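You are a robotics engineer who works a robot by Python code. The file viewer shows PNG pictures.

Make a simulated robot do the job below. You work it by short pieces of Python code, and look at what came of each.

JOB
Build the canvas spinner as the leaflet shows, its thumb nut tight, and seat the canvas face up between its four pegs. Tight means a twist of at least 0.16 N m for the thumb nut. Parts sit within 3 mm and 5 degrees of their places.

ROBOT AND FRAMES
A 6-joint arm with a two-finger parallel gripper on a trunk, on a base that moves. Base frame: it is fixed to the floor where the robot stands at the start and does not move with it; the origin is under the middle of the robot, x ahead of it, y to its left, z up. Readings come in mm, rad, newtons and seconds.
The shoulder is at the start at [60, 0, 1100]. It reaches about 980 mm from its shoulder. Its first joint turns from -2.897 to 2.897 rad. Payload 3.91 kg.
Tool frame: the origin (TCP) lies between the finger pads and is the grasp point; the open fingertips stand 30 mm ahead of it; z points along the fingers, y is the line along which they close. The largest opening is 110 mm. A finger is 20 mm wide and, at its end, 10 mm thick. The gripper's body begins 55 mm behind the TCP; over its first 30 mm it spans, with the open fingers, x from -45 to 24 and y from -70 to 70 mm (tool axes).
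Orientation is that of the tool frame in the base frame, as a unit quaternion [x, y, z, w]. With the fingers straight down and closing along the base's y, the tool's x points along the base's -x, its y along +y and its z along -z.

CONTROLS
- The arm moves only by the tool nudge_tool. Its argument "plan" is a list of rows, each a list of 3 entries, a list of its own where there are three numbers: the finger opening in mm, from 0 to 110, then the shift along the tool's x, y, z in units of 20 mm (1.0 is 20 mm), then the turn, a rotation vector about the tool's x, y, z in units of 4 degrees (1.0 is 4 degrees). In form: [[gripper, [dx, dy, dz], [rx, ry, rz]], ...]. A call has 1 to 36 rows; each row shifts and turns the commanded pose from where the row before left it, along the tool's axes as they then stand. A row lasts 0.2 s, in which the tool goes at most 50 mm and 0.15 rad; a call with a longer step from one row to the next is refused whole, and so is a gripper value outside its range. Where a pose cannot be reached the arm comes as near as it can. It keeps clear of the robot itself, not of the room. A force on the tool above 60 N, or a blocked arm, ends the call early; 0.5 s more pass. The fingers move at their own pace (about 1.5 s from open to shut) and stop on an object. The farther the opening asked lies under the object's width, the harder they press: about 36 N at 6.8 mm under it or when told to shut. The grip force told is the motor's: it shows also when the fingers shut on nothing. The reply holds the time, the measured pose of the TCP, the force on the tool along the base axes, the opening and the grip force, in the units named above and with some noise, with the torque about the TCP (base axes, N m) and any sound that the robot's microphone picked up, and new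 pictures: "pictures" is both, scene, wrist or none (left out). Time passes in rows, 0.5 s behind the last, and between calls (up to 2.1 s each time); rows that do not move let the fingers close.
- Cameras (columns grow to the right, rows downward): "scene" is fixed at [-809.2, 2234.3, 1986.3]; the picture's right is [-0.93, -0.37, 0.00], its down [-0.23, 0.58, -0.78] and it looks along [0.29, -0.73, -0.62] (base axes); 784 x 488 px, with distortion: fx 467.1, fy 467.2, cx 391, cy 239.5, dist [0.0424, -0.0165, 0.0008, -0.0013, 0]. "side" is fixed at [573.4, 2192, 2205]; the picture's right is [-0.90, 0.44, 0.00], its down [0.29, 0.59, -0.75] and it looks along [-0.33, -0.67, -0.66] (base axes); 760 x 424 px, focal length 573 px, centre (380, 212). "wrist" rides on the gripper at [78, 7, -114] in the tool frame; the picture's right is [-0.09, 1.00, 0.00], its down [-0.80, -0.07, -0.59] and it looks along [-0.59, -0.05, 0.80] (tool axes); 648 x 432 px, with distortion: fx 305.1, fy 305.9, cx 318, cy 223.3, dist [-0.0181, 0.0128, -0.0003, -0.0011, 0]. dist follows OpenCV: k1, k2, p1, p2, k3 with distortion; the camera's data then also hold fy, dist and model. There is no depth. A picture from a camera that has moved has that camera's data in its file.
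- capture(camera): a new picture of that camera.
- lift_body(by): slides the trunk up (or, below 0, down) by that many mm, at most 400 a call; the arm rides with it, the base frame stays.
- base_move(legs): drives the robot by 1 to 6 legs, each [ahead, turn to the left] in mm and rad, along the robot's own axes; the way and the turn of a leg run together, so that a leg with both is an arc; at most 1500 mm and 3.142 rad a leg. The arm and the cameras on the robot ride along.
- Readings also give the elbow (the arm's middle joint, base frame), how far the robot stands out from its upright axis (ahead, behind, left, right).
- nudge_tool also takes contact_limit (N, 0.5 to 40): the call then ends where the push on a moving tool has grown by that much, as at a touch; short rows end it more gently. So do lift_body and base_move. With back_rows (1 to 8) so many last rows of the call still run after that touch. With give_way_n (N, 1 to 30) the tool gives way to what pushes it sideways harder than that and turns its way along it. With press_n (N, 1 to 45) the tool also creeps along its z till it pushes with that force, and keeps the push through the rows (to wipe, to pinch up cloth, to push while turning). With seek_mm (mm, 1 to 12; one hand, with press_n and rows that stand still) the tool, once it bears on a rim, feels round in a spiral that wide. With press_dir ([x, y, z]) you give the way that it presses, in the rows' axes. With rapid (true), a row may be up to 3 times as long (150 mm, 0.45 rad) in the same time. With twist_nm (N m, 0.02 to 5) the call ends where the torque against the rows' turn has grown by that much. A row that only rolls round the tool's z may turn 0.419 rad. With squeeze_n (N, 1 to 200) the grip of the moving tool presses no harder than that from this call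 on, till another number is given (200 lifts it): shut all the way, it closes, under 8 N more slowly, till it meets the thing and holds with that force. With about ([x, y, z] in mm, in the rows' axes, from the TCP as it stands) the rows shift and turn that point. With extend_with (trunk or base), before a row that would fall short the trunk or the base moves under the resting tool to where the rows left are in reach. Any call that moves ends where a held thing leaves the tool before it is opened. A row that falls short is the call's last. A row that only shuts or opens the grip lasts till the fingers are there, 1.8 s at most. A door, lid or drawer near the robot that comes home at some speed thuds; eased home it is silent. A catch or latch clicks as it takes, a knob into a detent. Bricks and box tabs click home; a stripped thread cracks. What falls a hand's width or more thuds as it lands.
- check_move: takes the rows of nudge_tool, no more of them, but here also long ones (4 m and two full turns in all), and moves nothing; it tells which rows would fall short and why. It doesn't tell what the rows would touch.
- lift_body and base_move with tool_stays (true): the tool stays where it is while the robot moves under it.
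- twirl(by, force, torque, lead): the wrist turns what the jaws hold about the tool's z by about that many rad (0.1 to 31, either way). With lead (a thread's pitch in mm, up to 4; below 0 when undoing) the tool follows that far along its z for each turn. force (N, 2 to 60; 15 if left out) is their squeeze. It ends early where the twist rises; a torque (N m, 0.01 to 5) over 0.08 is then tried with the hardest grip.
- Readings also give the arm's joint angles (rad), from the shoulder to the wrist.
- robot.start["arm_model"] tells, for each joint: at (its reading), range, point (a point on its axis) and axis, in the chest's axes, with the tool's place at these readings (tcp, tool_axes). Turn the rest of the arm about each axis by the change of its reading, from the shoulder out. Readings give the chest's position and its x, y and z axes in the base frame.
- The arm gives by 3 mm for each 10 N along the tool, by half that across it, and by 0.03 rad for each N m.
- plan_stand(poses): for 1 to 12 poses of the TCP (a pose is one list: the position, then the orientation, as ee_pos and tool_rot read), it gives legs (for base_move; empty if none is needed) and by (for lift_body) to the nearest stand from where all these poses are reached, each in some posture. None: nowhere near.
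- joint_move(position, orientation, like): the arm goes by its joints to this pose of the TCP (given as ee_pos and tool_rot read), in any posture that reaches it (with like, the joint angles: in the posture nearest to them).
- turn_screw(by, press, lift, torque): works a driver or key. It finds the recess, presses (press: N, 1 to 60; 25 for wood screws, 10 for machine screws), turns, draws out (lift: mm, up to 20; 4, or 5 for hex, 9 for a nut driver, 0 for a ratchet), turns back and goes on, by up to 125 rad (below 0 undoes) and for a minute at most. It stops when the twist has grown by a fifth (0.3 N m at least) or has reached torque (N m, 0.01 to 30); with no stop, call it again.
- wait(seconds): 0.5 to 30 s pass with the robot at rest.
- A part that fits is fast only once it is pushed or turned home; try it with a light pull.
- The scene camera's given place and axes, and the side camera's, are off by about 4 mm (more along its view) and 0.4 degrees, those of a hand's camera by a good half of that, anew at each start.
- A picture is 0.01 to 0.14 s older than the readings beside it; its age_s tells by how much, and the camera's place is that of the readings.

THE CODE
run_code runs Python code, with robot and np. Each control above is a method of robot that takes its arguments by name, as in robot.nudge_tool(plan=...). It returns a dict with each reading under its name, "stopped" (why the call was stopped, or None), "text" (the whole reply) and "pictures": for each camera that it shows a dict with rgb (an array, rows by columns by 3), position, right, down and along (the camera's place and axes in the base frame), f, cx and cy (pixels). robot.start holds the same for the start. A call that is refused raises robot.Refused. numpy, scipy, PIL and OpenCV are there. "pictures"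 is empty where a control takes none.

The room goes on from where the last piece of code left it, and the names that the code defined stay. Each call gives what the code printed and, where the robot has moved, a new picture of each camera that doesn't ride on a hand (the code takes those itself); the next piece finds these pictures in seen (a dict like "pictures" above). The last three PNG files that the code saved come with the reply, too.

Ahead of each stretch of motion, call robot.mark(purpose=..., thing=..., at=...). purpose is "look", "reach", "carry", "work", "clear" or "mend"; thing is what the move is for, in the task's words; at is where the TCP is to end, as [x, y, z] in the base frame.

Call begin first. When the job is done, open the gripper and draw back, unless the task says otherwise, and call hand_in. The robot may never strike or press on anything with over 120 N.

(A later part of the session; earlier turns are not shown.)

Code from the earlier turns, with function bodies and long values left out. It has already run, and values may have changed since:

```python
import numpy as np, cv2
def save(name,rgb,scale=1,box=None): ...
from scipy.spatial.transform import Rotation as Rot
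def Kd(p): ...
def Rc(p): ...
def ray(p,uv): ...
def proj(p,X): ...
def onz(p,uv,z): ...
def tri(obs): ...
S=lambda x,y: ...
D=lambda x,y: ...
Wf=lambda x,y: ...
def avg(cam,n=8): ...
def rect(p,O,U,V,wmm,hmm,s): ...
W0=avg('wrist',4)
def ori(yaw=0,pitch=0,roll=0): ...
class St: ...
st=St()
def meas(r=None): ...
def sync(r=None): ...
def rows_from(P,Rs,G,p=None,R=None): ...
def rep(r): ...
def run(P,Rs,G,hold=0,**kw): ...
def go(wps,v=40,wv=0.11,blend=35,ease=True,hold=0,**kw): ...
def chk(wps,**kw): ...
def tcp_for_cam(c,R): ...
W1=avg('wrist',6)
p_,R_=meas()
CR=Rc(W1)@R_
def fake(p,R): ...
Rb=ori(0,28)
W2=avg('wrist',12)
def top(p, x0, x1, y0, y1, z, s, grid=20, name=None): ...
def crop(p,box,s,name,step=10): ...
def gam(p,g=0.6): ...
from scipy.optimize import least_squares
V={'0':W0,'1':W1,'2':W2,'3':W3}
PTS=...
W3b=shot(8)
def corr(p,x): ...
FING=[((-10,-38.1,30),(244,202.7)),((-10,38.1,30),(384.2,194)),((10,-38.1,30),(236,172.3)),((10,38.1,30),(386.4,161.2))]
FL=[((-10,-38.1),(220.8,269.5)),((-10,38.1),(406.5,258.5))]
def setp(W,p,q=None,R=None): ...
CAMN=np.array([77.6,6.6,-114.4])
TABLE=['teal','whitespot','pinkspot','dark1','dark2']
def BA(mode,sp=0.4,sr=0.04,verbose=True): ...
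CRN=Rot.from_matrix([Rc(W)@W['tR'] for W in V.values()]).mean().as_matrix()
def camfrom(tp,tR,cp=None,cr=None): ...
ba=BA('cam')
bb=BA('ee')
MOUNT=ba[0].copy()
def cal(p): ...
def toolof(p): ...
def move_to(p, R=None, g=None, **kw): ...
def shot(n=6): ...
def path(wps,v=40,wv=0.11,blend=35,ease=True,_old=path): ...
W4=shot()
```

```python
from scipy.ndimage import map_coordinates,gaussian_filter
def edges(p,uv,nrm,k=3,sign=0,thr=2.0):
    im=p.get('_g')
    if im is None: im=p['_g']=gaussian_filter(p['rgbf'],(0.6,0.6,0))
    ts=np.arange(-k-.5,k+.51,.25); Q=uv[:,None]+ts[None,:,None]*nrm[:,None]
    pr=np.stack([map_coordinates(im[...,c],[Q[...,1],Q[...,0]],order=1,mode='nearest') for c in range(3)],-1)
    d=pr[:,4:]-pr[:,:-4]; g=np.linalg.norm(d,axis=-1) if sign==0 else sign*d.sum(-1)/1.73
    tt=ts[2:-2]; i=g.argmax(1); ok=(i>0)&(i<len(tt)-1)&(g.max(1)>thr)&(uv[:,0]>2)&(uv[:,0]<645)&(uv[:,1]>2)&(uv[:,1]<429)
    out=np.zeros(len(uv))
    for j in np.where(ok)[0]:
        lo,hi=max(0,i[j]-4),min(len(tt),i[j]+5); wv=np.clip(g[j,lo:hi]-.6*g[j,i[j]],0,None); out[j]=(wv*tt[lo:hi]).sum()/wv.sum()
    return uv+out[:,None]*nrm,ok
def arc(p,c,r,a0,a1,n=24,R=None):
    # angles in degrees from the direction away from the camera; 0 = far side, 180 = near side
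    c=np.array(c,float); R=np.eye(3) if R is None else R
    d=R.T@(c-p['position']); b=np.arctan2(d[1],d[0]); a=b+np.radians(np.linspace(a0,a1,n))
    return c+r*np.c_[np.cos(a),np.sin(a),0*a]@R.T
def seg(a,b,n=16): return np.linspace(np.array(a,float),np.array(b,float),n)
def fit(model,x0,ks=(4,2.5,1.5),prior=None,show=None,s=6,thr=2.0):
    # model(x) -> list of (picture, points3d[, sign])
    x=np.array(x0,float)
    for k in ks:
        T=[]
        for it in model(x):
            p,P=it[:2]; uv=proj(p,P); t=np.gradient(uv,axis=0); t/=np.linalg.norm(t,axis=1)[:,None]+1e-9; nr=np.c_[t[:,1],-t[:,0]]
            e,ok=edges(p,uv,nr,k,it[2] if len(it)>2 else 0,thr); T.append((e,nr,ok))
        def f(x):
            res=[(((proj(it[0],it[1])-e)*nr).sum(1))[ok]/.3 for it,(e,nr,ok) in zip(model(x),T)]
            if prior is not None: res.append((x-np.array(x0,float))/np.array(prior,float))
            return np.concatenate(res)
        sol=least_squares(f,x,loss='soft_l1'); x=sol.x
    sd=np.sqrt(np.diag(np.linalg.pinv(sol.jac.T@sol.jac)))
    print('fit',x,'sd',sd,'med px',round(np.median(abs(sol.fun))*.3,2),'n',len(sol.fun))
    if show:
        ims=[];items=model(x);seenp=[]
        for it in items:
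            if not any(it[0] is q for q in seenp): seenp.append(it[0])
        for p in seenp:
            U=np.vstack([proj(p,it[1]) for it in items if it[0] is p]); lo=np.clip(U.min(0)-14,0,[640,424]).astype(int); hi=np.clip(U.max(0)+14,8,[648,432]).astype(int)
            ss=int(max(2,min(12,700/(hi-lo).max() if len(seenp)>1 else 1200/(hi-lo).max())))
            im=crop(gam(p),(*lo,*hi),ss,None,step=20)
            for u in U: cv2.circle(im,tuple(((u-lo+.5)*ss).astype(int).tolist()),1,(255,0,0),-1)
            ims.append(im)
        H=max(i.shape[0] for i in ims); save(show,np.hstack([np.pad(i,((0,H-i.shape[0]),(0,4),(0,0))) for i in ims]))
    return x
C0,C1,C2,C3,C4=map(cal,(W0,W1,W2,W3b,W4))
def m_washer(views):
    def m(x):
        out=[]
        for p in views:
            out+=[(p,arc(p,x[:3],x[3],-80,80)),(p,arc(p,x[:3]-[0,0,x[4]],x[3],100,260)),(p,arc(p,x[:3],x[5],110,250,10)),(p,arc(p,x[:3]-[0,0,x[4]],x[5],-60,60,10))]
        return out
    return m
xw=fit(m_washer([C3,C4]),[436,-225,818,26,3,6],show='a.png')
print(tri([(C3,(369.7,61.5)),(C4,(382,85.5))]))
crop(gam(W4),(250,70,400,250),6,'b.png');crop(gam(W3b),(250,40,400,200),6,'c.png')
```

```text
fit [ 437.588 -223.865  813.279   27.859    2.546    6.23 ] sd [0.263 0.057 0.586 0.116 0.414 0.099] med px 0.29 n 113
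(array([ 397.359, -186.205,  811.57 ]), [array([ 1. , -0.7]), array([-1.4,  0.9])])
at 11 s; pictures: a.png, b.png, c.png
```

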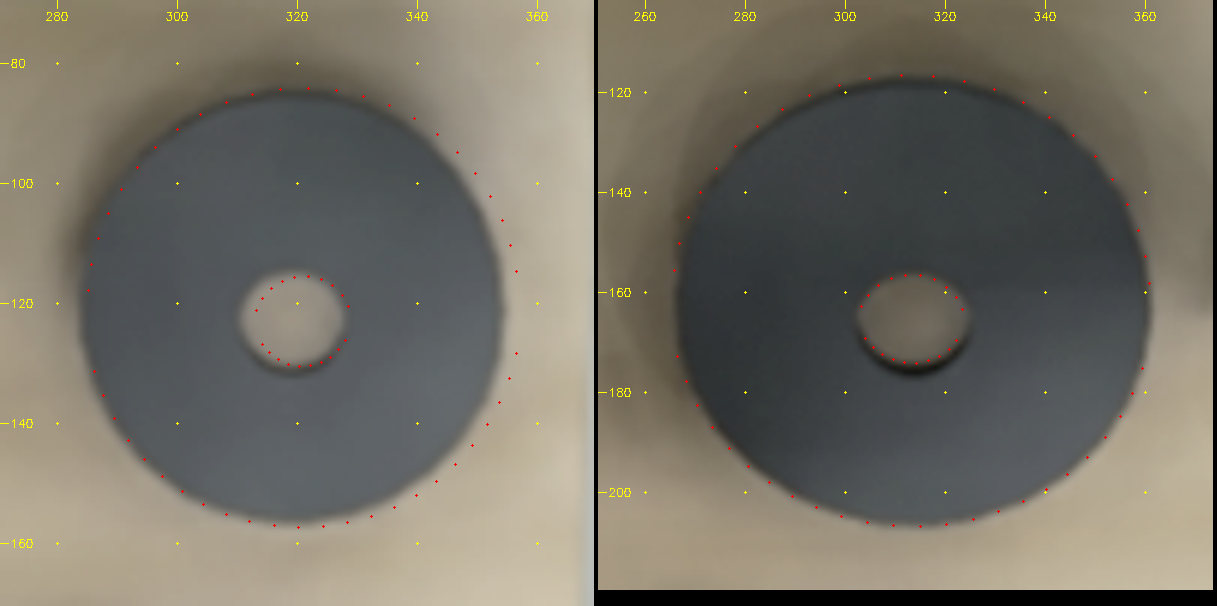

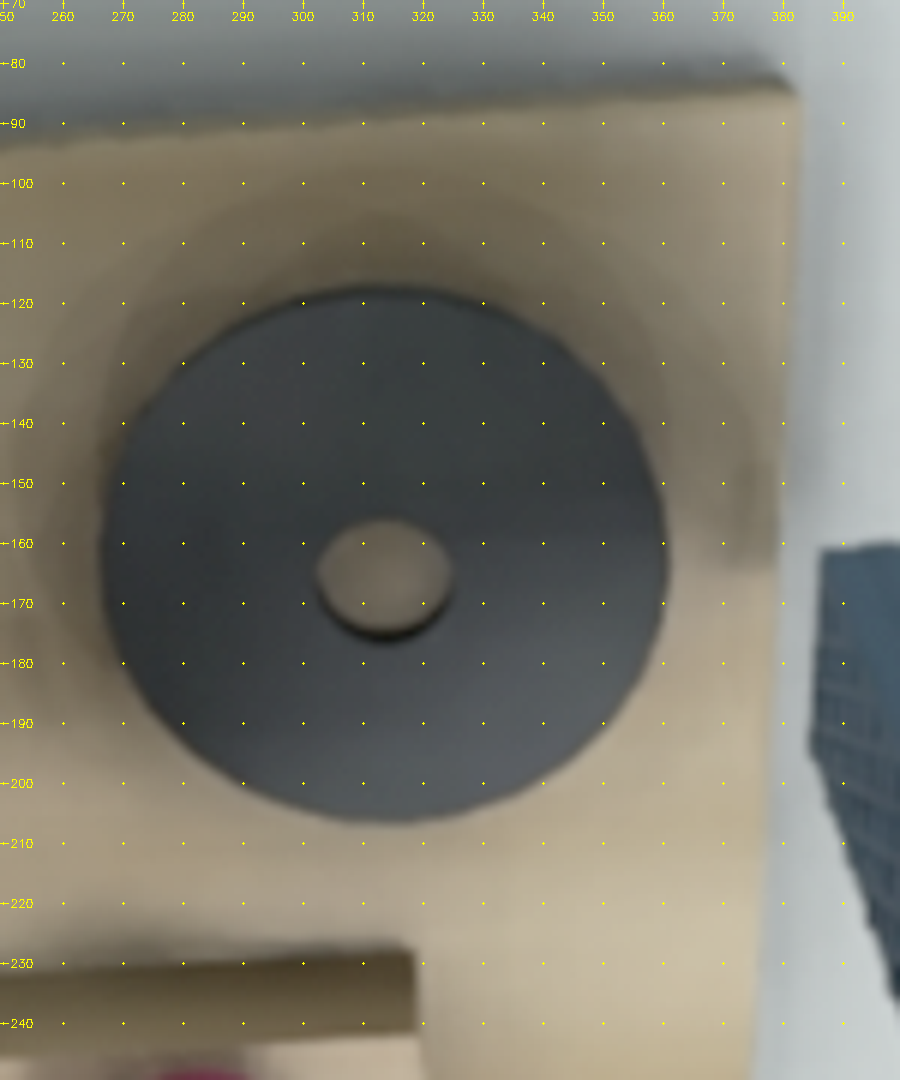

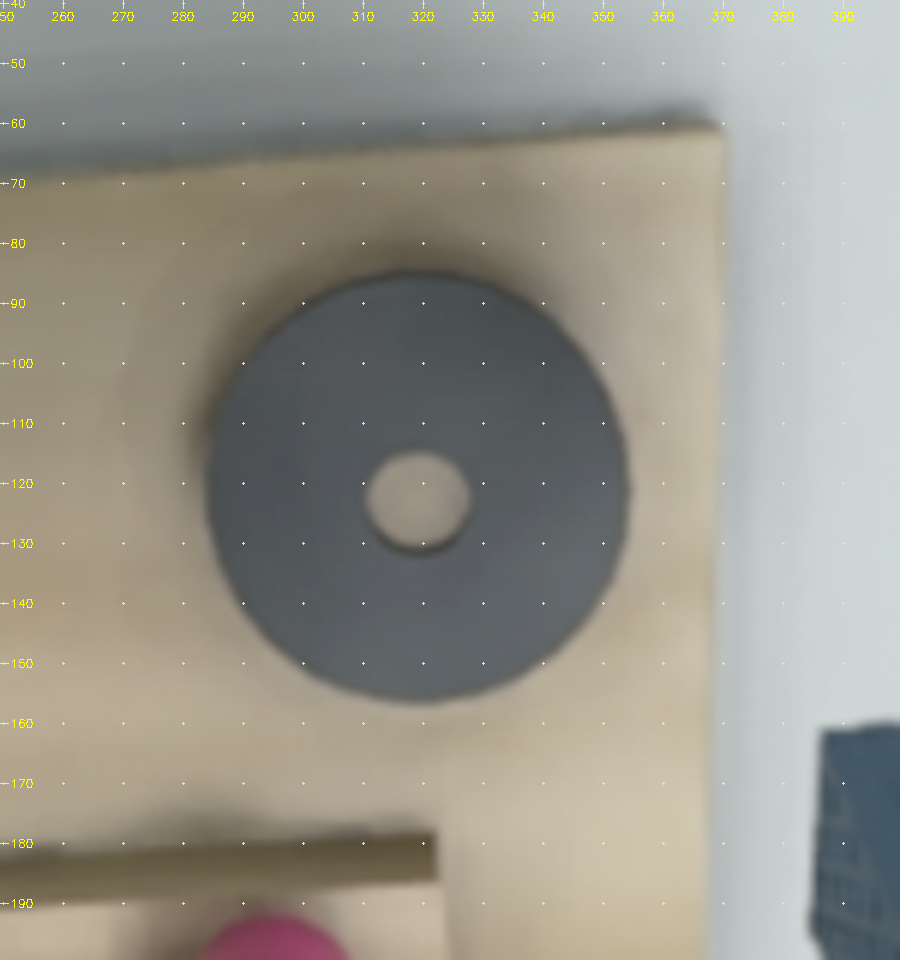

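```python
def touch(delta,lim=4,step=4,R=None,g=None,back=None,**kw):
    delta=np.array(delta,float); n=max(1,int(np.ceil(np.linalg.norm(delta)/step))); p0=st.p.copy()
    P=[p0+delta*(i+1)/n for i in range(n)]; Rs=[st.R]*n; G=[st.g if g is None else g]*n
    return run(P,Rs,G,contact_limit=lim,**kw)
r=touch([0.7,0.4,-33],lim=3,step=3,g=70)
W5=shot(); save('w.png',gam(W5)['rgb'],2)
```

```text
t 13.3 stop stopped in row 11: the force on the tool changed by as much as was asked; the commanded pose now lies on the row's line, as far along as the tool got pos [ 437.1 -225.4  838.9] err [-2.3 -2.1  7.1] rot err deg [0.11 0.   0.11] F [0.9, 0.6, 0.7] T [-0.01, 0.0, 0.0] w 70.1 gf 0.0
   {"joints allow a turn about the tool's z of": [3.491, -2.443], 'stopped in row 11': "the force on the tool changed by as much as was asked; the commanded pose now lies on the row's line, as far along as the tool got"}
t: 13.3
ee_pos: [437.1, -225.4, 838.9]
tool_rot: [-0.001, 1.0, 0.001, 0.0]
contact_force: [0.9, 0.6, 0.7]
wrist_torque: [-0.01, 0.0, 0.0]
width: 70.1
grasp_force: 0.0
joint angles: [0.539, 0.696, 0.0, 2.121, 0.005, 0.325, -0.546]
elbow: [303.7, -145.2, 1385.7]
joints allow a turn about the tool's z of: [3.491, -2.443]
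trunk travel left (down, up): [-525.0, 85.0]
robot x, y, heading: [0.7, -1.1, -0.0]
stands out: [495.0, 260.0, 263.0, 281.0]
chest position: [-1.1, -0.2, 1100.1]
chest axes: [[1.0, 0.0001, -0.0001], [-0.0001, 1.0, 0.0], [0.0001, 0.0, 1.0]]
stopped in row 11: the force on the tool changed by as much as was asked; the commanded pose now lies on the row's line, as far along as the tool got
tool [ 437.618 -227.365  839.505] off [ 0.518 -1.965  0.605] rot off [-0.087 -0.006 -0.055]
at 13 s; pictures: scene, side, w.png
```

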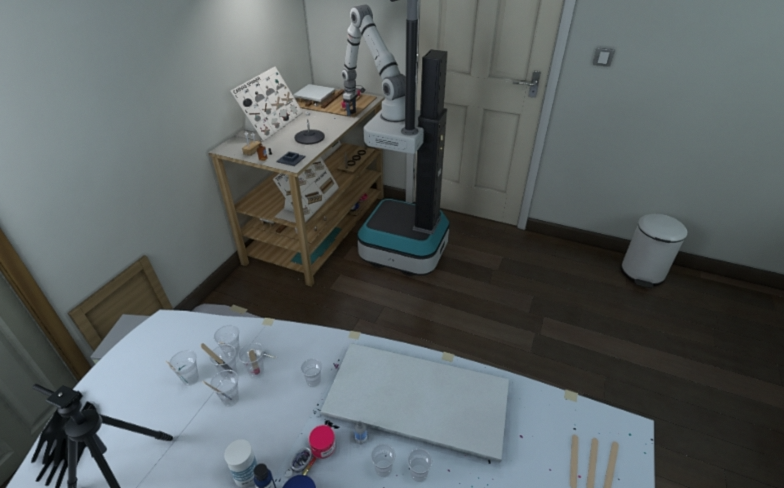

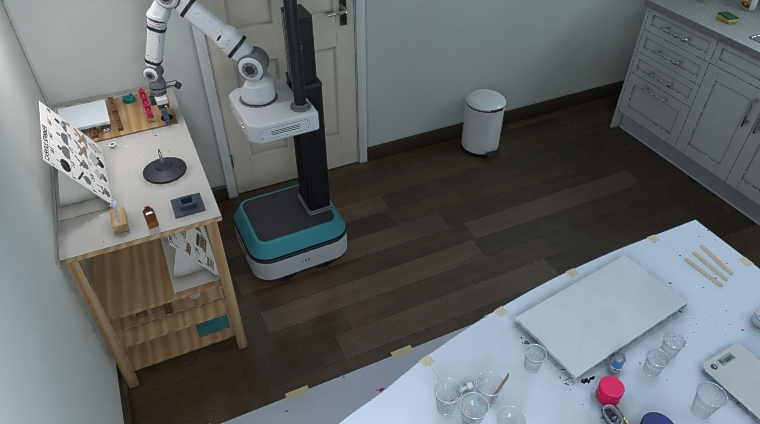

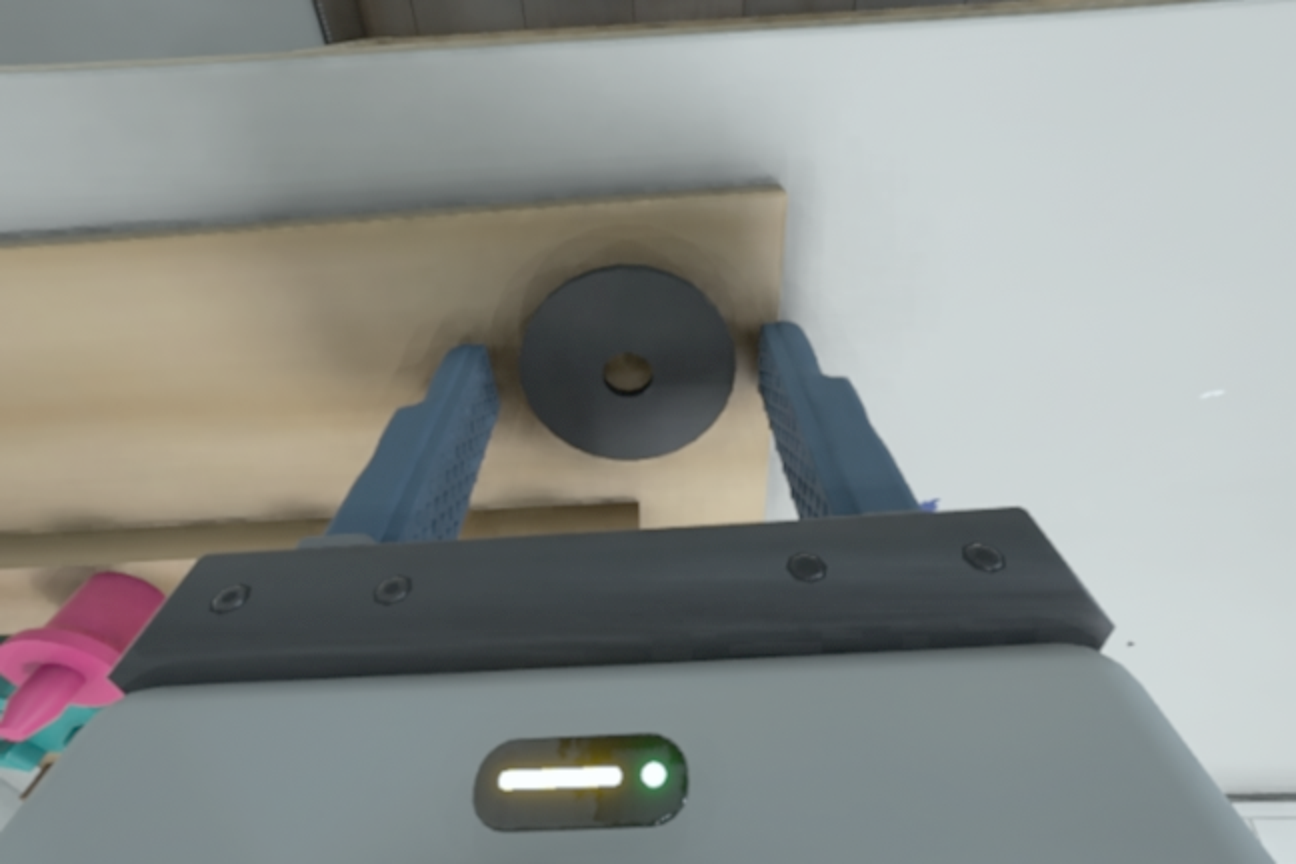

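```python
def run(P,Rs,G,hold=0,**kw):
    p0=st.p.copy(); R0_=st.R.copy()
    rows=rows_from(P,Rs,G)+[[float(G[-1]),[0,0,0],[0,0,0]]]*hold
    r=robot.nudge_tool(plan=rows,**kw); st.last=r
    st.p,st.R,st.g=np.array(P[-1]),Rs[-1],G[-1]
    if r['stopped']:
        q=meas(r)[0]-st.eoff; L=[p0]+list(P); best=None
        for i in range(len(P)):
            d=L[i+1]-L[i]; t=np.clip((q-L[i])@d/(d@d+1e-9),0,1); c=L[i]+t*d; e=np.linalg.norm(c-q)
            if best is None or e<best[0]: best=(e,c,Rs[i])
        st.p,st.R=best[1],best[2]
    rep(r)
    if not r['stopped'] and not kw.get('press_n'): st.eoff=.6*st.eoff+.4*(meas(r)[0]-st.p)
    return r
def rep(r):
    p,R=meas(r); e=Rot.from_matrix(R@st.R.T).as_rotvec()
    print('t',r['t'],'stop',r['stopped'],'\n pos',p,'cmd',st.p,'err',np.round(p-st.p,1),'rot err',np.round(np.degrees(e),2),'F',r['contact_force'],'T',r['wrist_torque'],'w',r['width'],'gf',r['grasp_force'],'q',r['joint angles'])
    extra={k:v for k,v in r.items() if k not in robot.start and k not in('text','pictures') and not k.startswith('joints allow') and not k.startswith('stopped in')}
    if extra: print('  ',extra)
st.eoff=np.array([-2.0,-0.8,-1.3]); st.p=np.array([439.3,-223.4,840.2]); st.R=ori(0,0)
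def at(p,tp,tR):
    q=cal(camfrom(tp,tR)); q['rgb']=p['rgb']; q['rgbf']=p['rgbf']; return q
def inhand(p): return at(p,np.zeros(3),ori(0,0))   # frame: TCP origin, axes as the base's when the hand points down at yaw 0
H=inhand(W5)
def fixr(m,idx,val): return lambda x:m(np.insert(x,idx,val))
x=fit(fixr(m_washer([H]),3,28),[0,0,-24,3,6.5],show='a.png')
for Wi,z in((W3b,0),(W4,0)):
    Hh=inhand(Wi); print(fit(fixr(m_washer([Hh]),3,28),[0,(4.5 if Wi is W3b else 0),(-122 if Wi is W3b else -50),3,6.5],ks=(6,4,2,1.5)))
```

```text
fit [  0.4     0.722 -26.364   2.955   6.323] sd [0.17  0.045 0.207 0.297 0.094] med px 0.1 n 67
fit [   1.531    4.15  -126.81     3.927    6.575] sd [0.26  0.054 0.542 0.696 0.121] med px 0.11 n 64
[   1.531    4.15  -126.81     3.927    6.575]
fit [  1.68    0.48  -52.04    3.507   6.524] sd [0.167 0.042 0.239 0.344 0.089] med px 0.11 n 67
[  1.68    0.48  -52.04    3.507   6.524]
at 13 s; pictures: a.png
```

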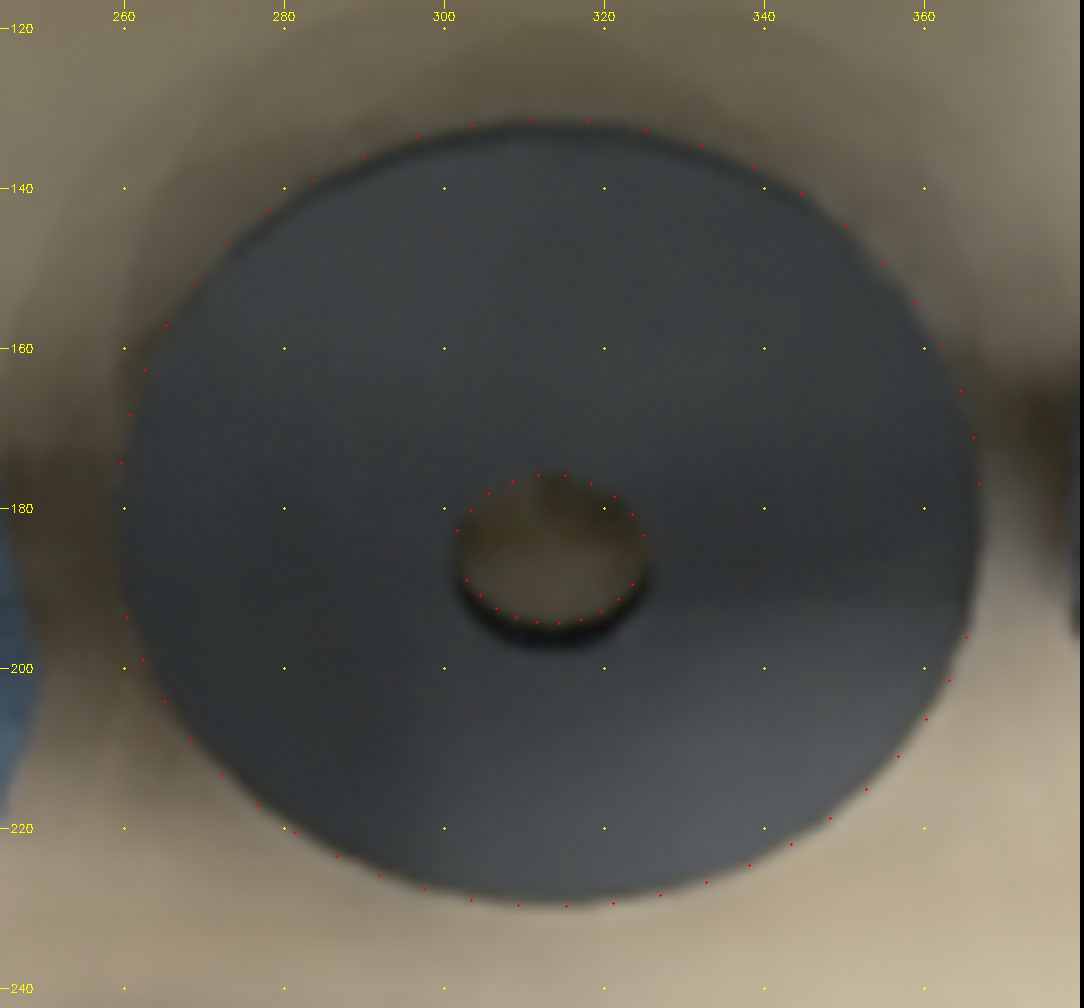

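```python
def grip(g,sq=None,d=(0,0,0),hold=1):
    kw={} if sq is None else dict(squeeze_n=sq)
    P=[st.p+np.array(d,float)]
    return run(P,[st.R],[g],hold=hold,**kw)
r=grip(0,15,d=(-1,0.3,0.6),hold=2)
W6=shot(); H=inhand(W6)
x=fit(fixr(m_washer([H]),3,27),[-1,0,-22,3,6.5],show='a.png')
```

```text
t 14.3 stop None 
 pos [ 437.2 -224.2  839.6] cmd [ 438.3 -223.1  840.8] err [-1.1 -1.1 -1.2] rot err [0.11 0.   0.11] F [-0.2, 0.3, 1.4] T [-0.02, -0.04, -0.03] w 54.1 gf 0.1 q [0.538, 0.693, 0.0, 2.124, 0.003, 0.326, -0.543]
   {'mean force': [-0.13, -0.24, 0.38]}
tool [ 437.013 -225.23   840.258] off [-1.287 -2.13  -0.542] rot off [0.003 0.105 0.195]
fit [ -1.031  -0.159 -21.983   3.341   6.214] sd [0.185 0.048 0.223 0.306 0.094] med px 0.11 n 66
at 14 s; pictures: scene, side, a.png
```

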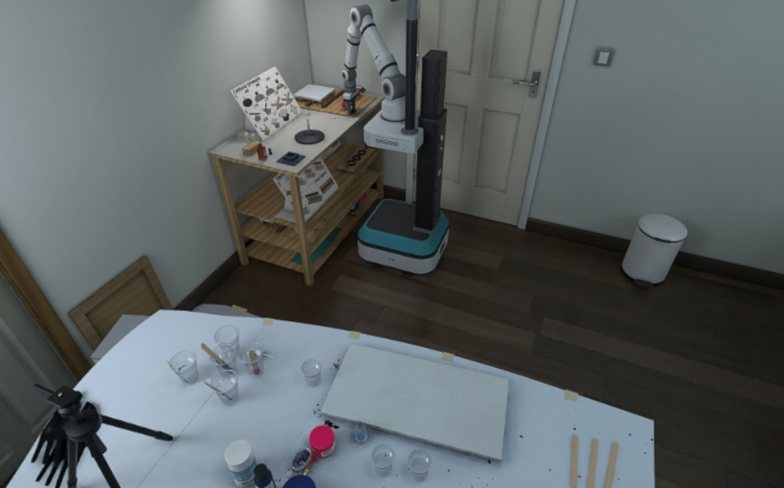

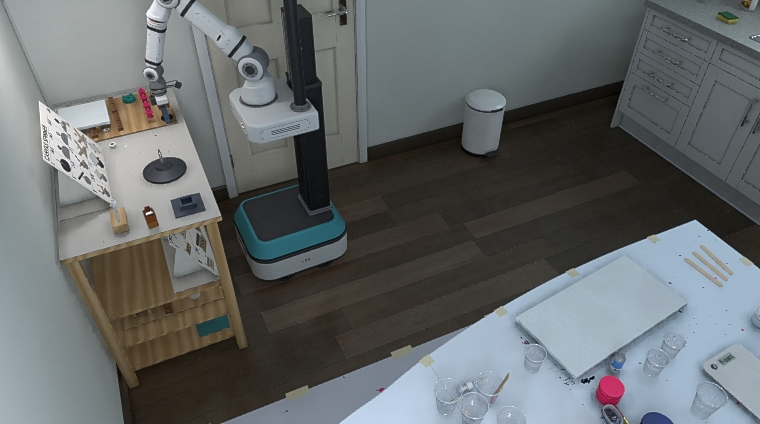

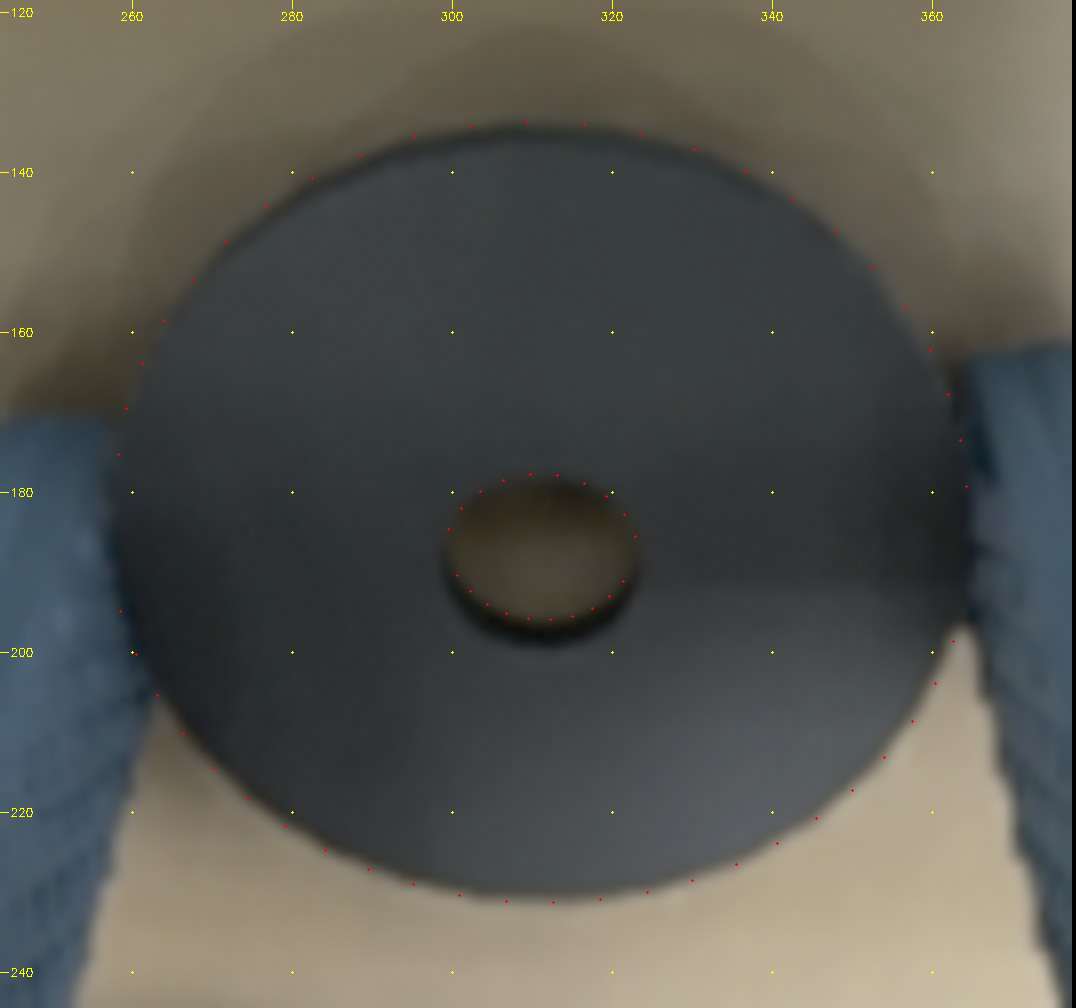

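```python
print(onz(C0,(628,243),828),onz(C0,(628,243),822))
robot.mark(purpose='carry',thing='black washer onto the spindle',at=[525,152,850])
P,Rs,G=path([(st.p+[0,0,75],None,0),([515,75,965],None,0)],blend=45)
r=run([st.p.copy()]*2+P,[st.R]*2+Rs,[0]*(len(P)+2))
W7=shot(); save('w.png',gam(W7)['rgb'],2)
```

```text
[528.336 162.968 828.   ] [534.072 170.568 822.   ]
t 17.7 stop None 
 pos [514.7  74.7 965.9] cmd [515.  75. 965.] err [-0.3 -0.3  0.9] rot err [0.11 0.11 0.11] F [-0.4, -0.6, -0.2] T [-0.05, 0.01, -0.01] w 53.1 gf 14.0 q [-0.162, 0.449, 0.0, 2.049, 0.003, 0.646, 0.159]
tool [514.166  74.583 967.793] off [-0.834 -0.417  2.793] rot off [0.039 0.076 0.152]
at 18 s; pictures: scene, side, w.png
```

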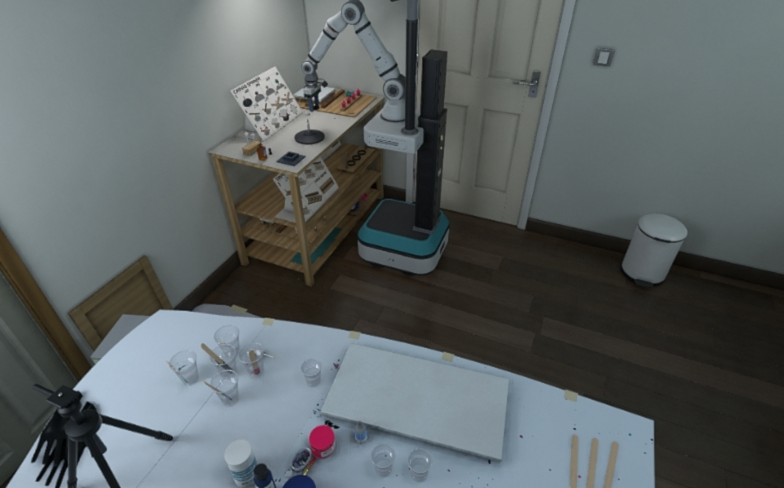

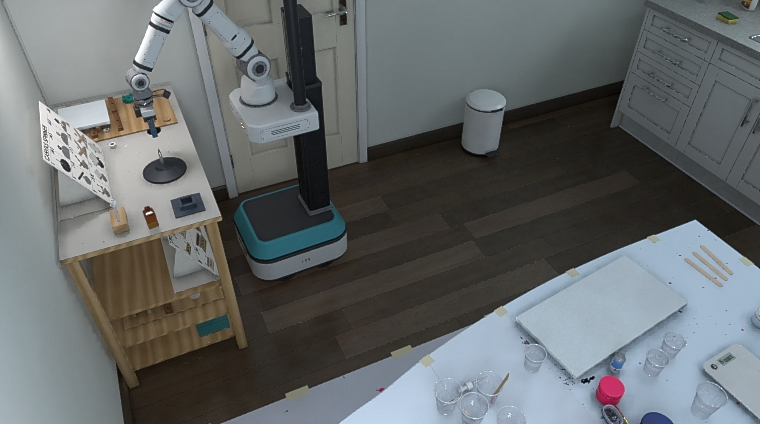

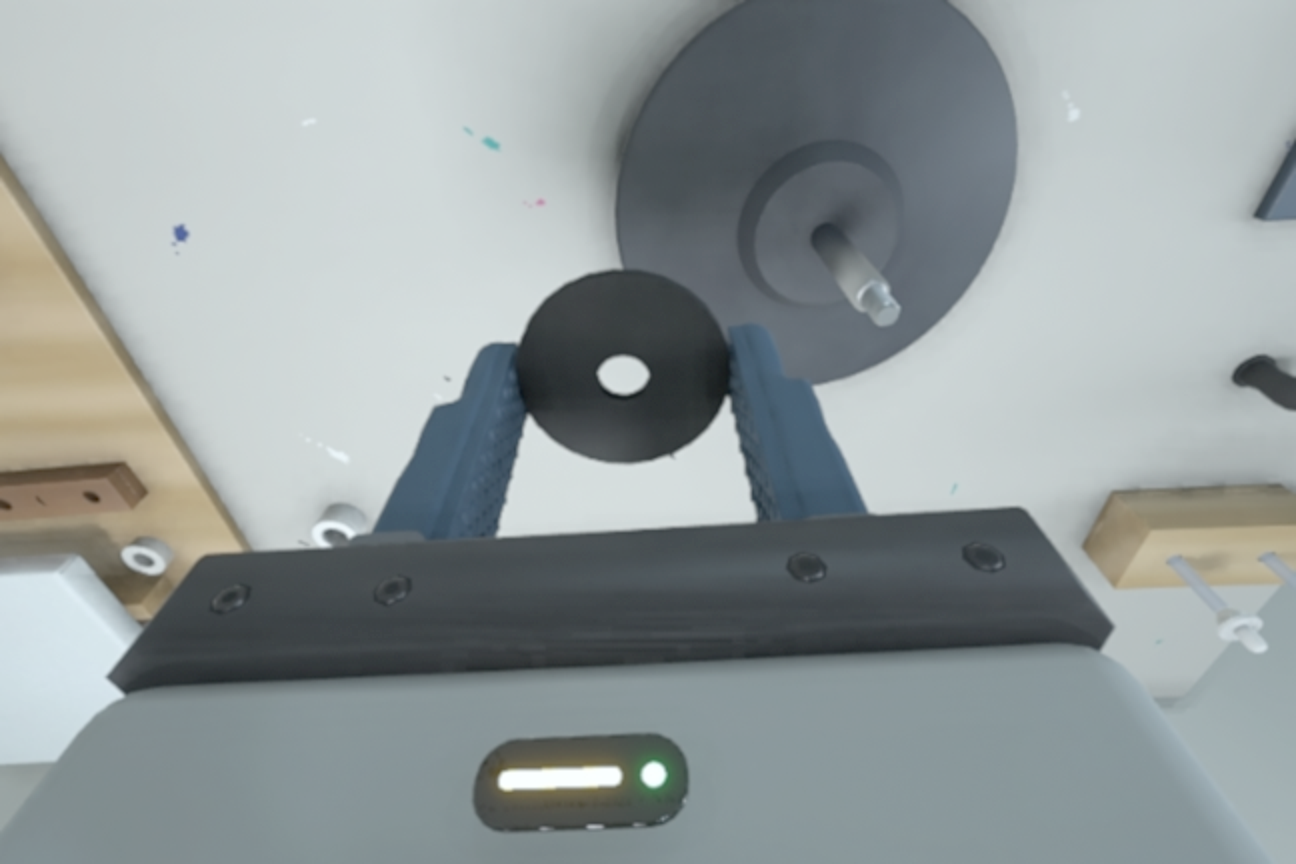

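```python
crop(gam(W7),(350,55,470,175),9,'a.png')
crop(gam(W7),(0,40,290,320),4,'b.png')
def spot(p,uv,r=5):
    u,v=int(round(uv[0])),int(round(uv[1])); im=p['rgbf']; 
    pa=im[v-r:v+r+1,u-r:u+r+1]; bg=np.median(np.concatenate([pa[0],pa[-1],pa[:,0],pa[:,-1]]),0)
    d=np.linalg.norm(pa-bg,axis=-1); w_=np.clip(d-.5*d.max(),0,None); yy,xx=np.mgrid[-r:r+1,-r:r+1]
    return (round(u+(w_*xx).sum()/w_.sum(),2),round(v+(w_*yy).sum()/w_.sum(),2))
for n,uv in dict(teal=(245,71.5),whitespot=(154,60.7),pinkspot=(270,101),dark1=(223,189),blue=(90,116.5)).items(): print(n,spot(W7,uv))
print(spot(W4,(576,178),8),spot(W5,(606,197),8),spot(W5,(565,321.5)),spot(W4,(644,332),3),spot(W3b,(426.5,184),7))
print(spot(W3b,(603,146.5)),spot(W3b,(522.3,137.4),7),spot(W3b,(608.6,171.2),4),spot(W3b,(509.5,245.9)))
```

```text
teal (np.float64(245.25), np.float64(71.33))
whitespot (np.float64(153.94), np.float64(60.51))
pinkspot (np.float64(269.87), np.float64(100.62))
dark1 (np.float64(223.25), np.float64(189.04))
blue (np.float64(89.94), np.float64(116.28))
(np.float64(575.99), np.float64(177.94)) (np.float64(605.99), np.float64(196.38)) (np.float64(564.77), np.float64(321.56)) (np.float64(644.31), np.float64(332.45)) (np.float64(424.78), np.float64(188.63))
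(np.float64(603.46), np.float64(146.35)) (np.float64(522.57), np.float64(137.28)) (np.float64(609.12), np.float64(171.09)) (np.float64(509.66), np.float64(245.71))
at 18 s; pictures: a.png, b.png
```

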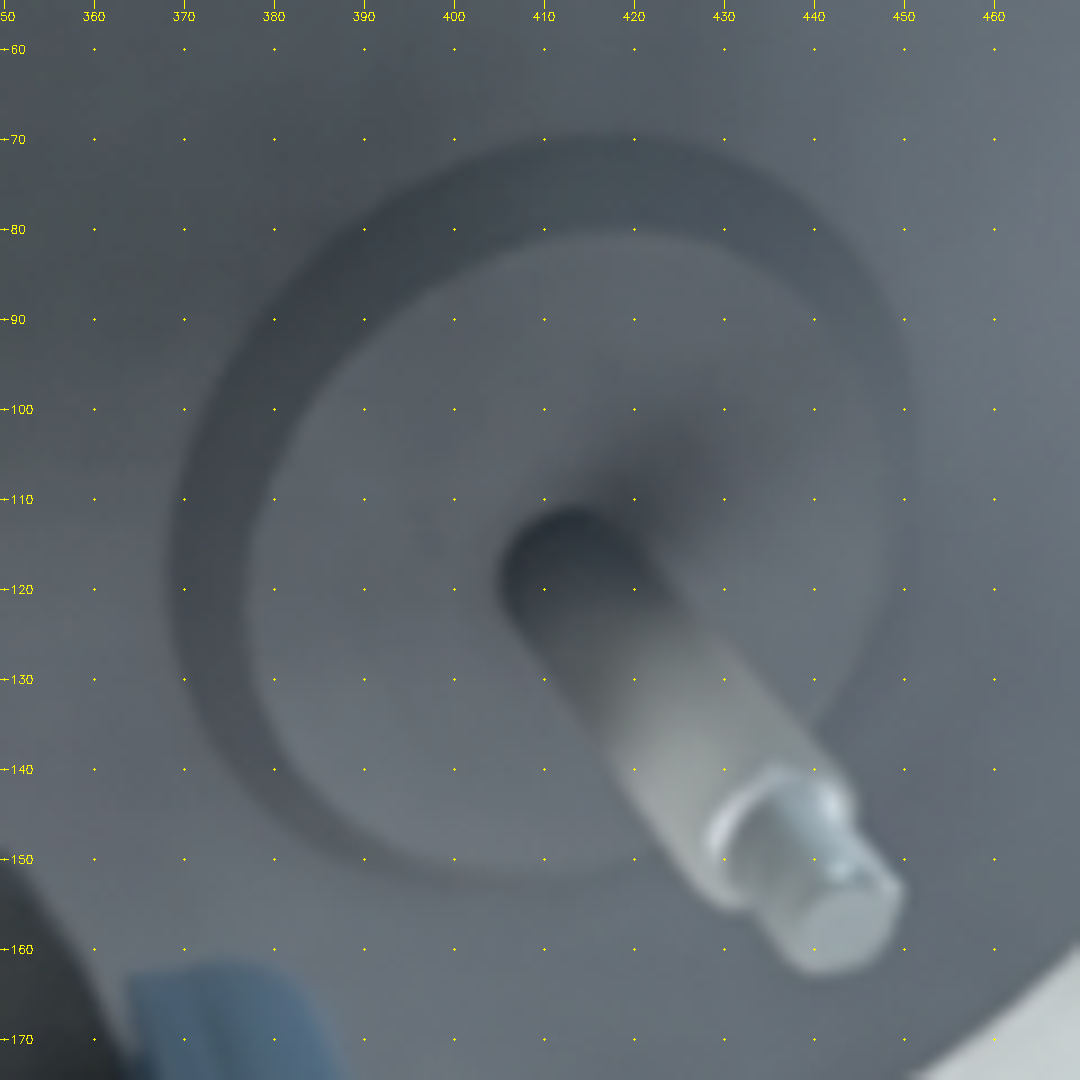

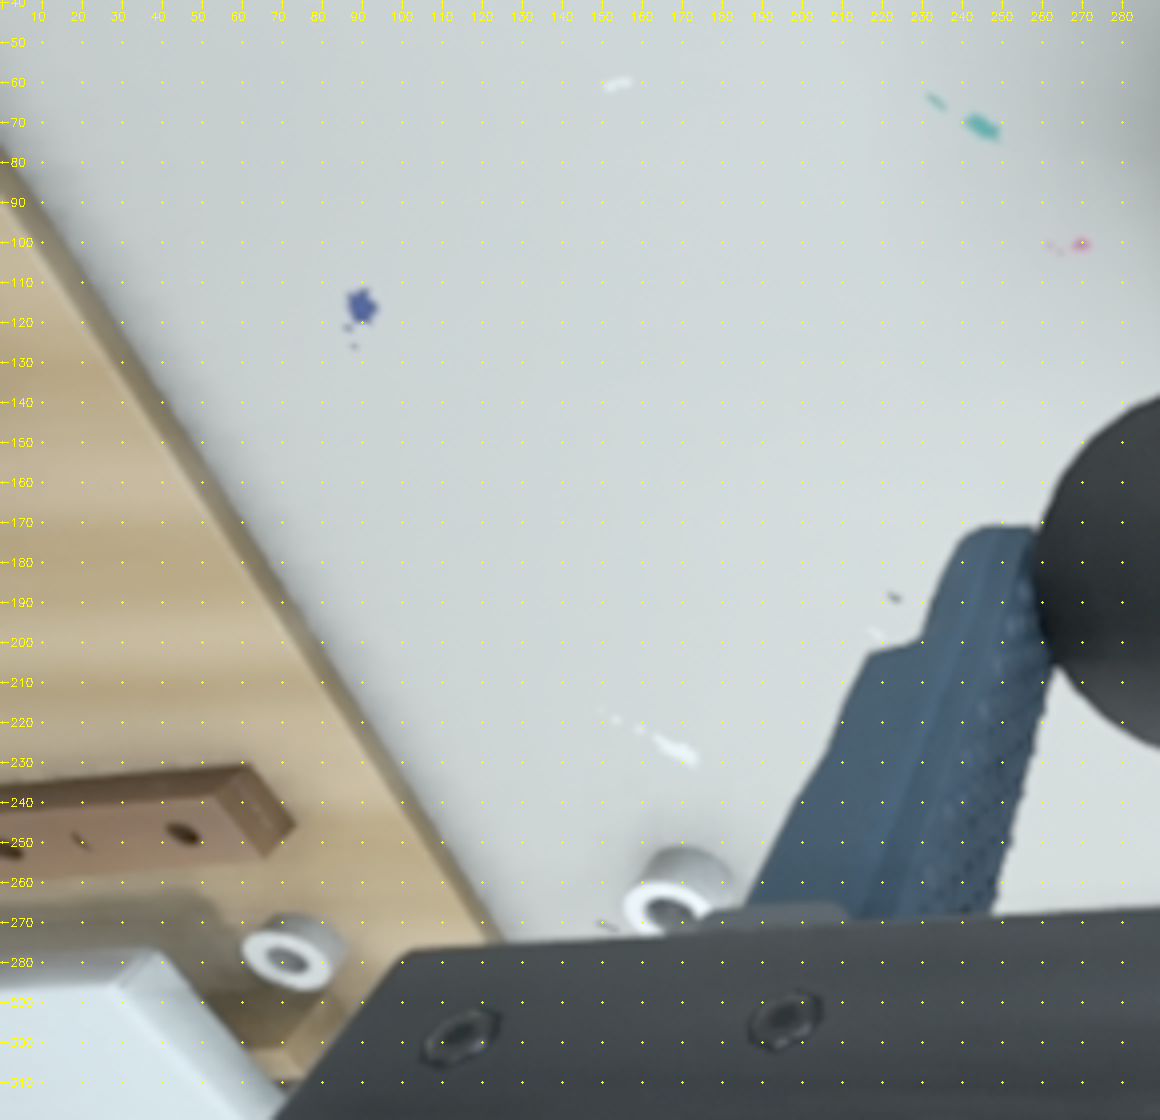

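```python
V={'0':W0,'1':W1,'2':W2,'3':W3b,'4':W4,'5':W5,'7':W7}
for k in('pegtip1','peg2'): PTS.pop(k,None)
PTS['teal'].update({'7':(245.25,71.33),'3':(603.46,146.35)}); PTS['whitespot'].update({'7':(153.94,60.51),'4':(575.99,177.94),'5':(605.99,196.38),'3':(522.57,137.28)})
PTS['pinkspot'].update({'7':(269.87,100.62),'3':(609.12,171.09)}); PTS['dark1'].update({'7':(223.25,189.04),'5':(564.77,321.56),'3':(509.66,245.71)})
PTS['white2']={'7':(168.7,226.7),'1':spot(W1,(531,123.7),6)}; PTS['dark3']={'7':(150.3,270.7),'1':(469,177.1)}
PTS['bar1a']={'7':(45.2,247.8),'1':spot(W1,(416.2,144.4),7)}
PTS['spacer']={'7':(71.3,279.2),'1':(401,184.2)}
PTS['boardc']={'3':(369.7,61.5),'4':(382.5,85.3),'5':(392.5,95.8)}
PTS['washer']={'0':(415.7,212.1),'3':(319.2,122.7),'4':(313.6,165.4),'5':(313.3,185.3)}
TABLE=['teal','whitespot','pinkspot','dark1','dark2','white2','dark3']
def mixpose(W):
    T,TR=toolof(W); return (T+W['tp'])/2,Rot.from_matrix([TR,TR,W['tR']]).mean().as_matrix()
Vraw=dict(V)
def BAmix(sp=.6,sr=.07):
    global V
    V={k:dict(camfrom(*mixpose(W))) for k,W in Vraw.items()}
    o=BA('cam',sp,sr); cams={k:corr(corr(V[k],o[0]),o[2][k]) for k in V}
    for k in cams: cams[k]['rgb']=Vraw[k]['rgb']; cams[k]['rgbf']=Vraw[k]['rgbf']
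    return o,cams
ba,CV=BAmix()
for k,v in ba[3].items(): print(k,v)
```

```text
cam cost 19.2 px rms 0.09001547447056173 mount [ 2.809 -2.15   2.293] [ 0.009 -0.219  0.258] sd [0.257 0.368 0.691] [0.086 0.075 0.077] table 796.924727397452 0.897256899941429
 fing [ 0.728  1.223 -0.118  0.088 -0.018 -1.226 -0.5   -1.48   1.193 -1.025]
[[ 0.08   0.094 -0.015  0.036 -0.022  0.038]
 [-0.517 -0.161 -0.007 -0.015  0.061 -0.025]
 [ 0.054 -0.792 -0.284 -0.086  0.018 -0.037]
 [ 0.246  0.188 -0.022  0.029  0.015  0.008]
 [-1.065  0.186 -0.549  0.01   0.002 -0.003]
 [ 0.781  0.189  0.259  0.012 -0.028  0.01 ]
 [ 0.401  0.34   0.187  0.029 -0.047  0.01 ]]
teal [481.728  20.069 796.927]
whitespot [467.589 -53.082 796.928]
pinkspot [506.763  36.645 796.926]
dark1 [591.474 -28.155 796.904]
dark2 [ 622.15  -565.031  796.921]
hubhole [ 563.991 -472.201  821.594]
washer [ 435.268 -224.469  816.315]
bar2 [ 742.785 -224.104  821.683]
bar2c [ 754.053 -208.145  821.326]
L1 [735.538 -71.367 814.26 ]
L2 [ 750.301 -102.353  840.951]
L3 [751.131 -40.685 841.66 ]
L4 [765.934 -71.76  868.243]
L5 [797.532 -72.355 922.467]
L6 [819.857 -22.2   960.869]
L7 [732.749 -20.752 809.18 ]
L8 [755.78  131.135 841.462]
L9 [767.072 135.293 863.828]
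L10 [782.171 182.279 882.572]
L11 [835.315 188.352 954.676]
white2 [ 635.801 -104.196  796.921]
dark3 [ 703.036 -154.034  796.946]
bar1a [ 635.509 -235.185  821.782]
spacer [ 692.687 -243.312  814.585]
boardc [ 398.09  -185.405  806.195]
at 18 s; pictures: none, as the robot has not moved
```

```python
MOUNT=ba[0].copy(); ZT=ba[1]
c7,c0,c3=CV['7'],CV['0'],CV['3']
def side(p,c,r,z0,z1,sg,n=12):
    d=np.array(c[:2])-p['position'][:2]; L=np.linalg.norm(d); b=np.arctan2(d[1],d[0])+sg*(np.pi/2+np.arcsin(r/L))
    q=np.array(c[:2])+r*np.array([np.cos(b),np.sin(b)]); return seg([*q,z0],[*q,z1],n)
def m_base(x):
    cx,cy,R,ze,zb,rb,zb0,rb0,rs=x; o=[]
    o+=[(c7,arc(c7,[cx,cy,ze],R,-25,85)),(c0,arc(c0,[cx,cy,ze],R,-100,-35)),(c0,arc(c0,[cx,cy,ZT],R,180,255))]
    o+=[(c7,arc(c7,[cx,cy,zb],rb,120,290)),(c7,arc(c7,[cx,cy,zb0],rb0,120,280)),(c0,arc(c0,[cx,cy,zb],rb,150,250)),(c0,arc(c0,[cx,cy,zb0],rb0,150,250))]
    o+=[(c7,arc(c7,[cx,cy,zb],rs,110,250,10)),(c7,side(c7,[cx,cy],rs,zb+30,zb+55,1)),(c7,side(c7,[cx,cy],rs,zb+30,zb+55,-1))]
    return o
print(tri([(c7,(412.7,118.7)),(c0,(627.5,243))]))
xb=fit(m_base,[529,164,85,805,826,29,818,33,6],show='a.png',thr=1.2)
for nm,uv in dict(top=(443.3,157),shoulder=(436.3,147.5)).items():
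    o,v=ray(c7,uv); t=((xb[:2]-o[:2])@v[:2])/(v[:2]@v[:2]); print(nm,o+t*v)
```

```text
(array([520.006, 153.707, 834.872]), [array([-0.1,  0.2]), array([ 0.1, -0.1])])
fit [526.04  159.244  85.996 801.149 826.608  27.354 815.103  30.331   6.07 ] sd [0.143 0.163 0.2   0.408 0.264 0.223 0.189 0.138 0.091] med px 0.24 n 140
top [526.101 159.171 894.426]
shoulder [525.93  159.373 879.285]
at 18 s; pictures: a.png
```

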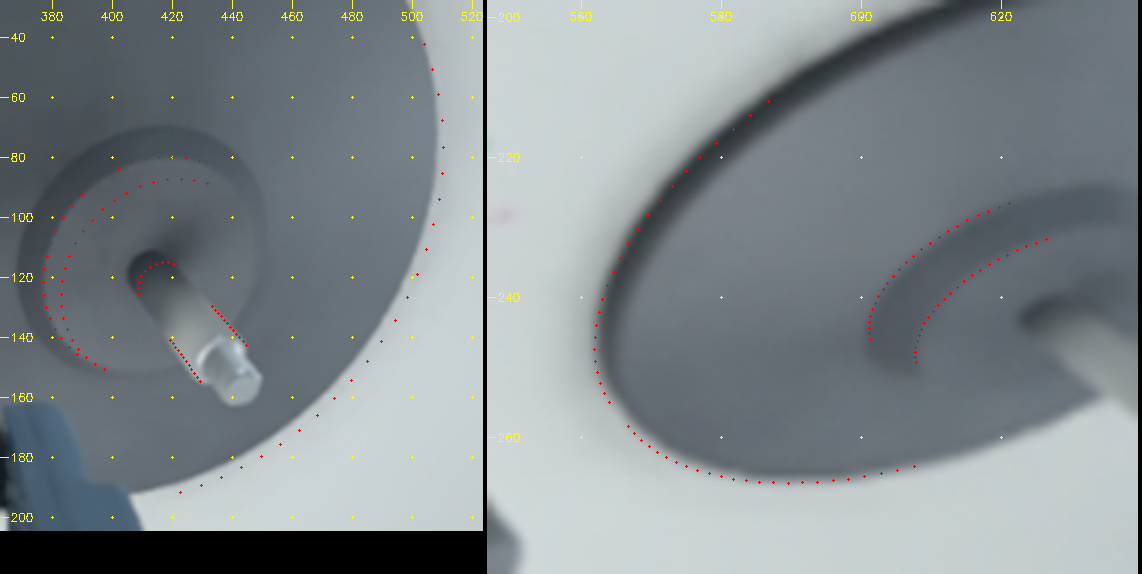

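```python
xb=fit(m_base,[520,153.7,85,806,835,29,826,33,6],ks=(5,4,2.5,1.5),show='a.png',thr=1.2)
for nm,uv in dict(top=(443.3,157),shoulder=(436.3,147.5)).items():
    o,v=ray(c7,uv); t=((xb[:2]-o[:2])@v[:2])/(v[:2]@v[:2]); print(nm,o+t*v)
```

```text
fit [520.557 154.349  83.927 808.498 831.675  28.339 822.873  34.312   6.044] sd [0.072 0.073 0.168 0.303 0.144 0.071 0.147 0.085 0.044] med px 0.11 n 201
top [520.489 154.43  906.045]
shoulder [520.329 154.618 891.861]
at 18 s; pictures: a.png
```

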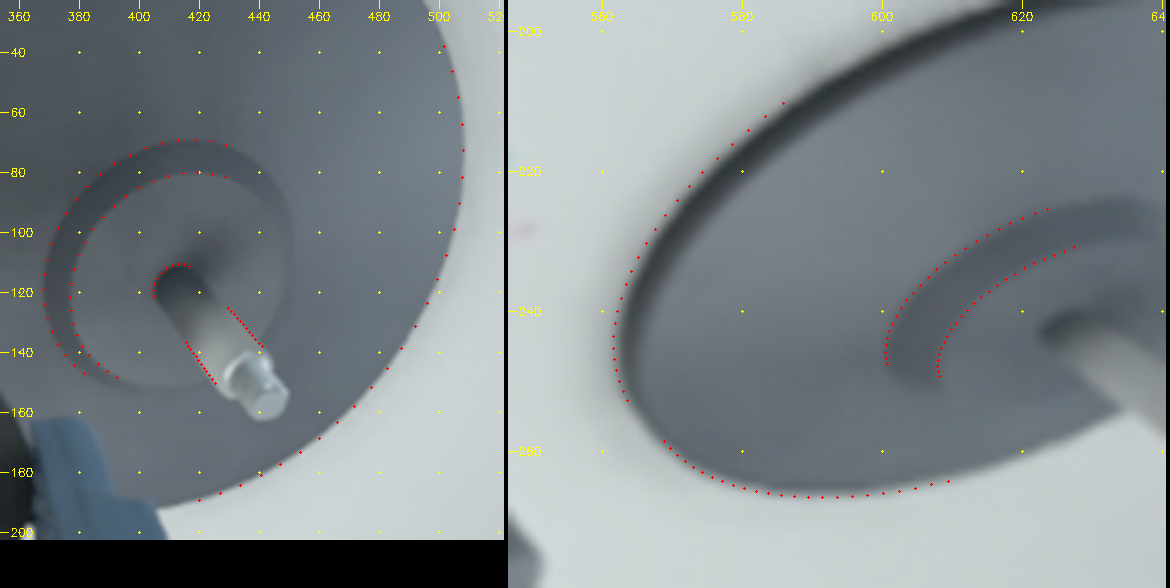

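```python
SP=np.array([520.5,154.3])
def shot(n=6):
    p=avg('wrist',n); p['tp'],p['tR']=meas(); p['w']=st.last['width']; p['T'],p['TR']=mixpose(p); st.off=p['T']-st.p
    p['c']=at(p,p['T'],p['TR']); p['cmd']=st.p.copy(); p['cmdR']=st.R.copy()
    print('tool',p['T'],'off',st.off,'rot off',np.degrees(Rot.from_matrix(p['TR']@st.R.T).as_rotvec())); return p
H=inhand(W7); xh=fit(fixr(m_washer([H]),3,27),[-1,0,-22,3,6.3])
r=go([([521.8,150,960],None,0),([521.8,154.7,939],None,0)],v=30,blend=20)
W8=shot(); save('w.png',gam(W8)['rgb'],2)
c8=W8['c']; xh8=fit(fixr(m_washer([c8]),3,27),[*(W8['T']+xh[:3]),3,6.3])
def m_boss(p,zb=831.7,zb0=822.9):
    return lambda x:[(p,arc(p,[x[0],x[1],x[2]],28.3,110,250)),(p,arc(p,[x[0],x[1],x[2]-8.8],34.3,100,260))]
x=fit(m_boss(c8),[*SP,831.7],show='a.png',thr=1.2,prior=[5,5,1])
```

```text
fit [ -0.426  -0.243 -22.816   3.67    6.589] sd [0.163 0.043 0.199 0.276 0.081] med px 0.09 n 67
t 19.4 stop None 
 pos [521.  154.4 939.6] cmd [521.8 154.7 939. ] err [-0.8 -0.3  0.6] rot err [0.11 0.   0.11] F [0.1, 0.2, -0.8] T [0.03, 0.0, -0.03] w 53.1 gf 13.9 q [-0.325, 0.543, 0.0, 1.977, 0.003, 0.621, 0.319]
tool [520.856 154.656 939.851] off [-0.944 -0.044  0.851] rot off [ 0.057 -0.002  0.065]
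fit [520.353 154.423 917.152   3.663   6.463] sd [0.181 0.045 0.22  0.298 0.089] med px 0.14 n 66
fit [521.319 152.624 829.002] sd [0.173 0.076 0.942] med px 0.11 n 48
at 19 s; pictures: scene, side, w.png, a.png
```

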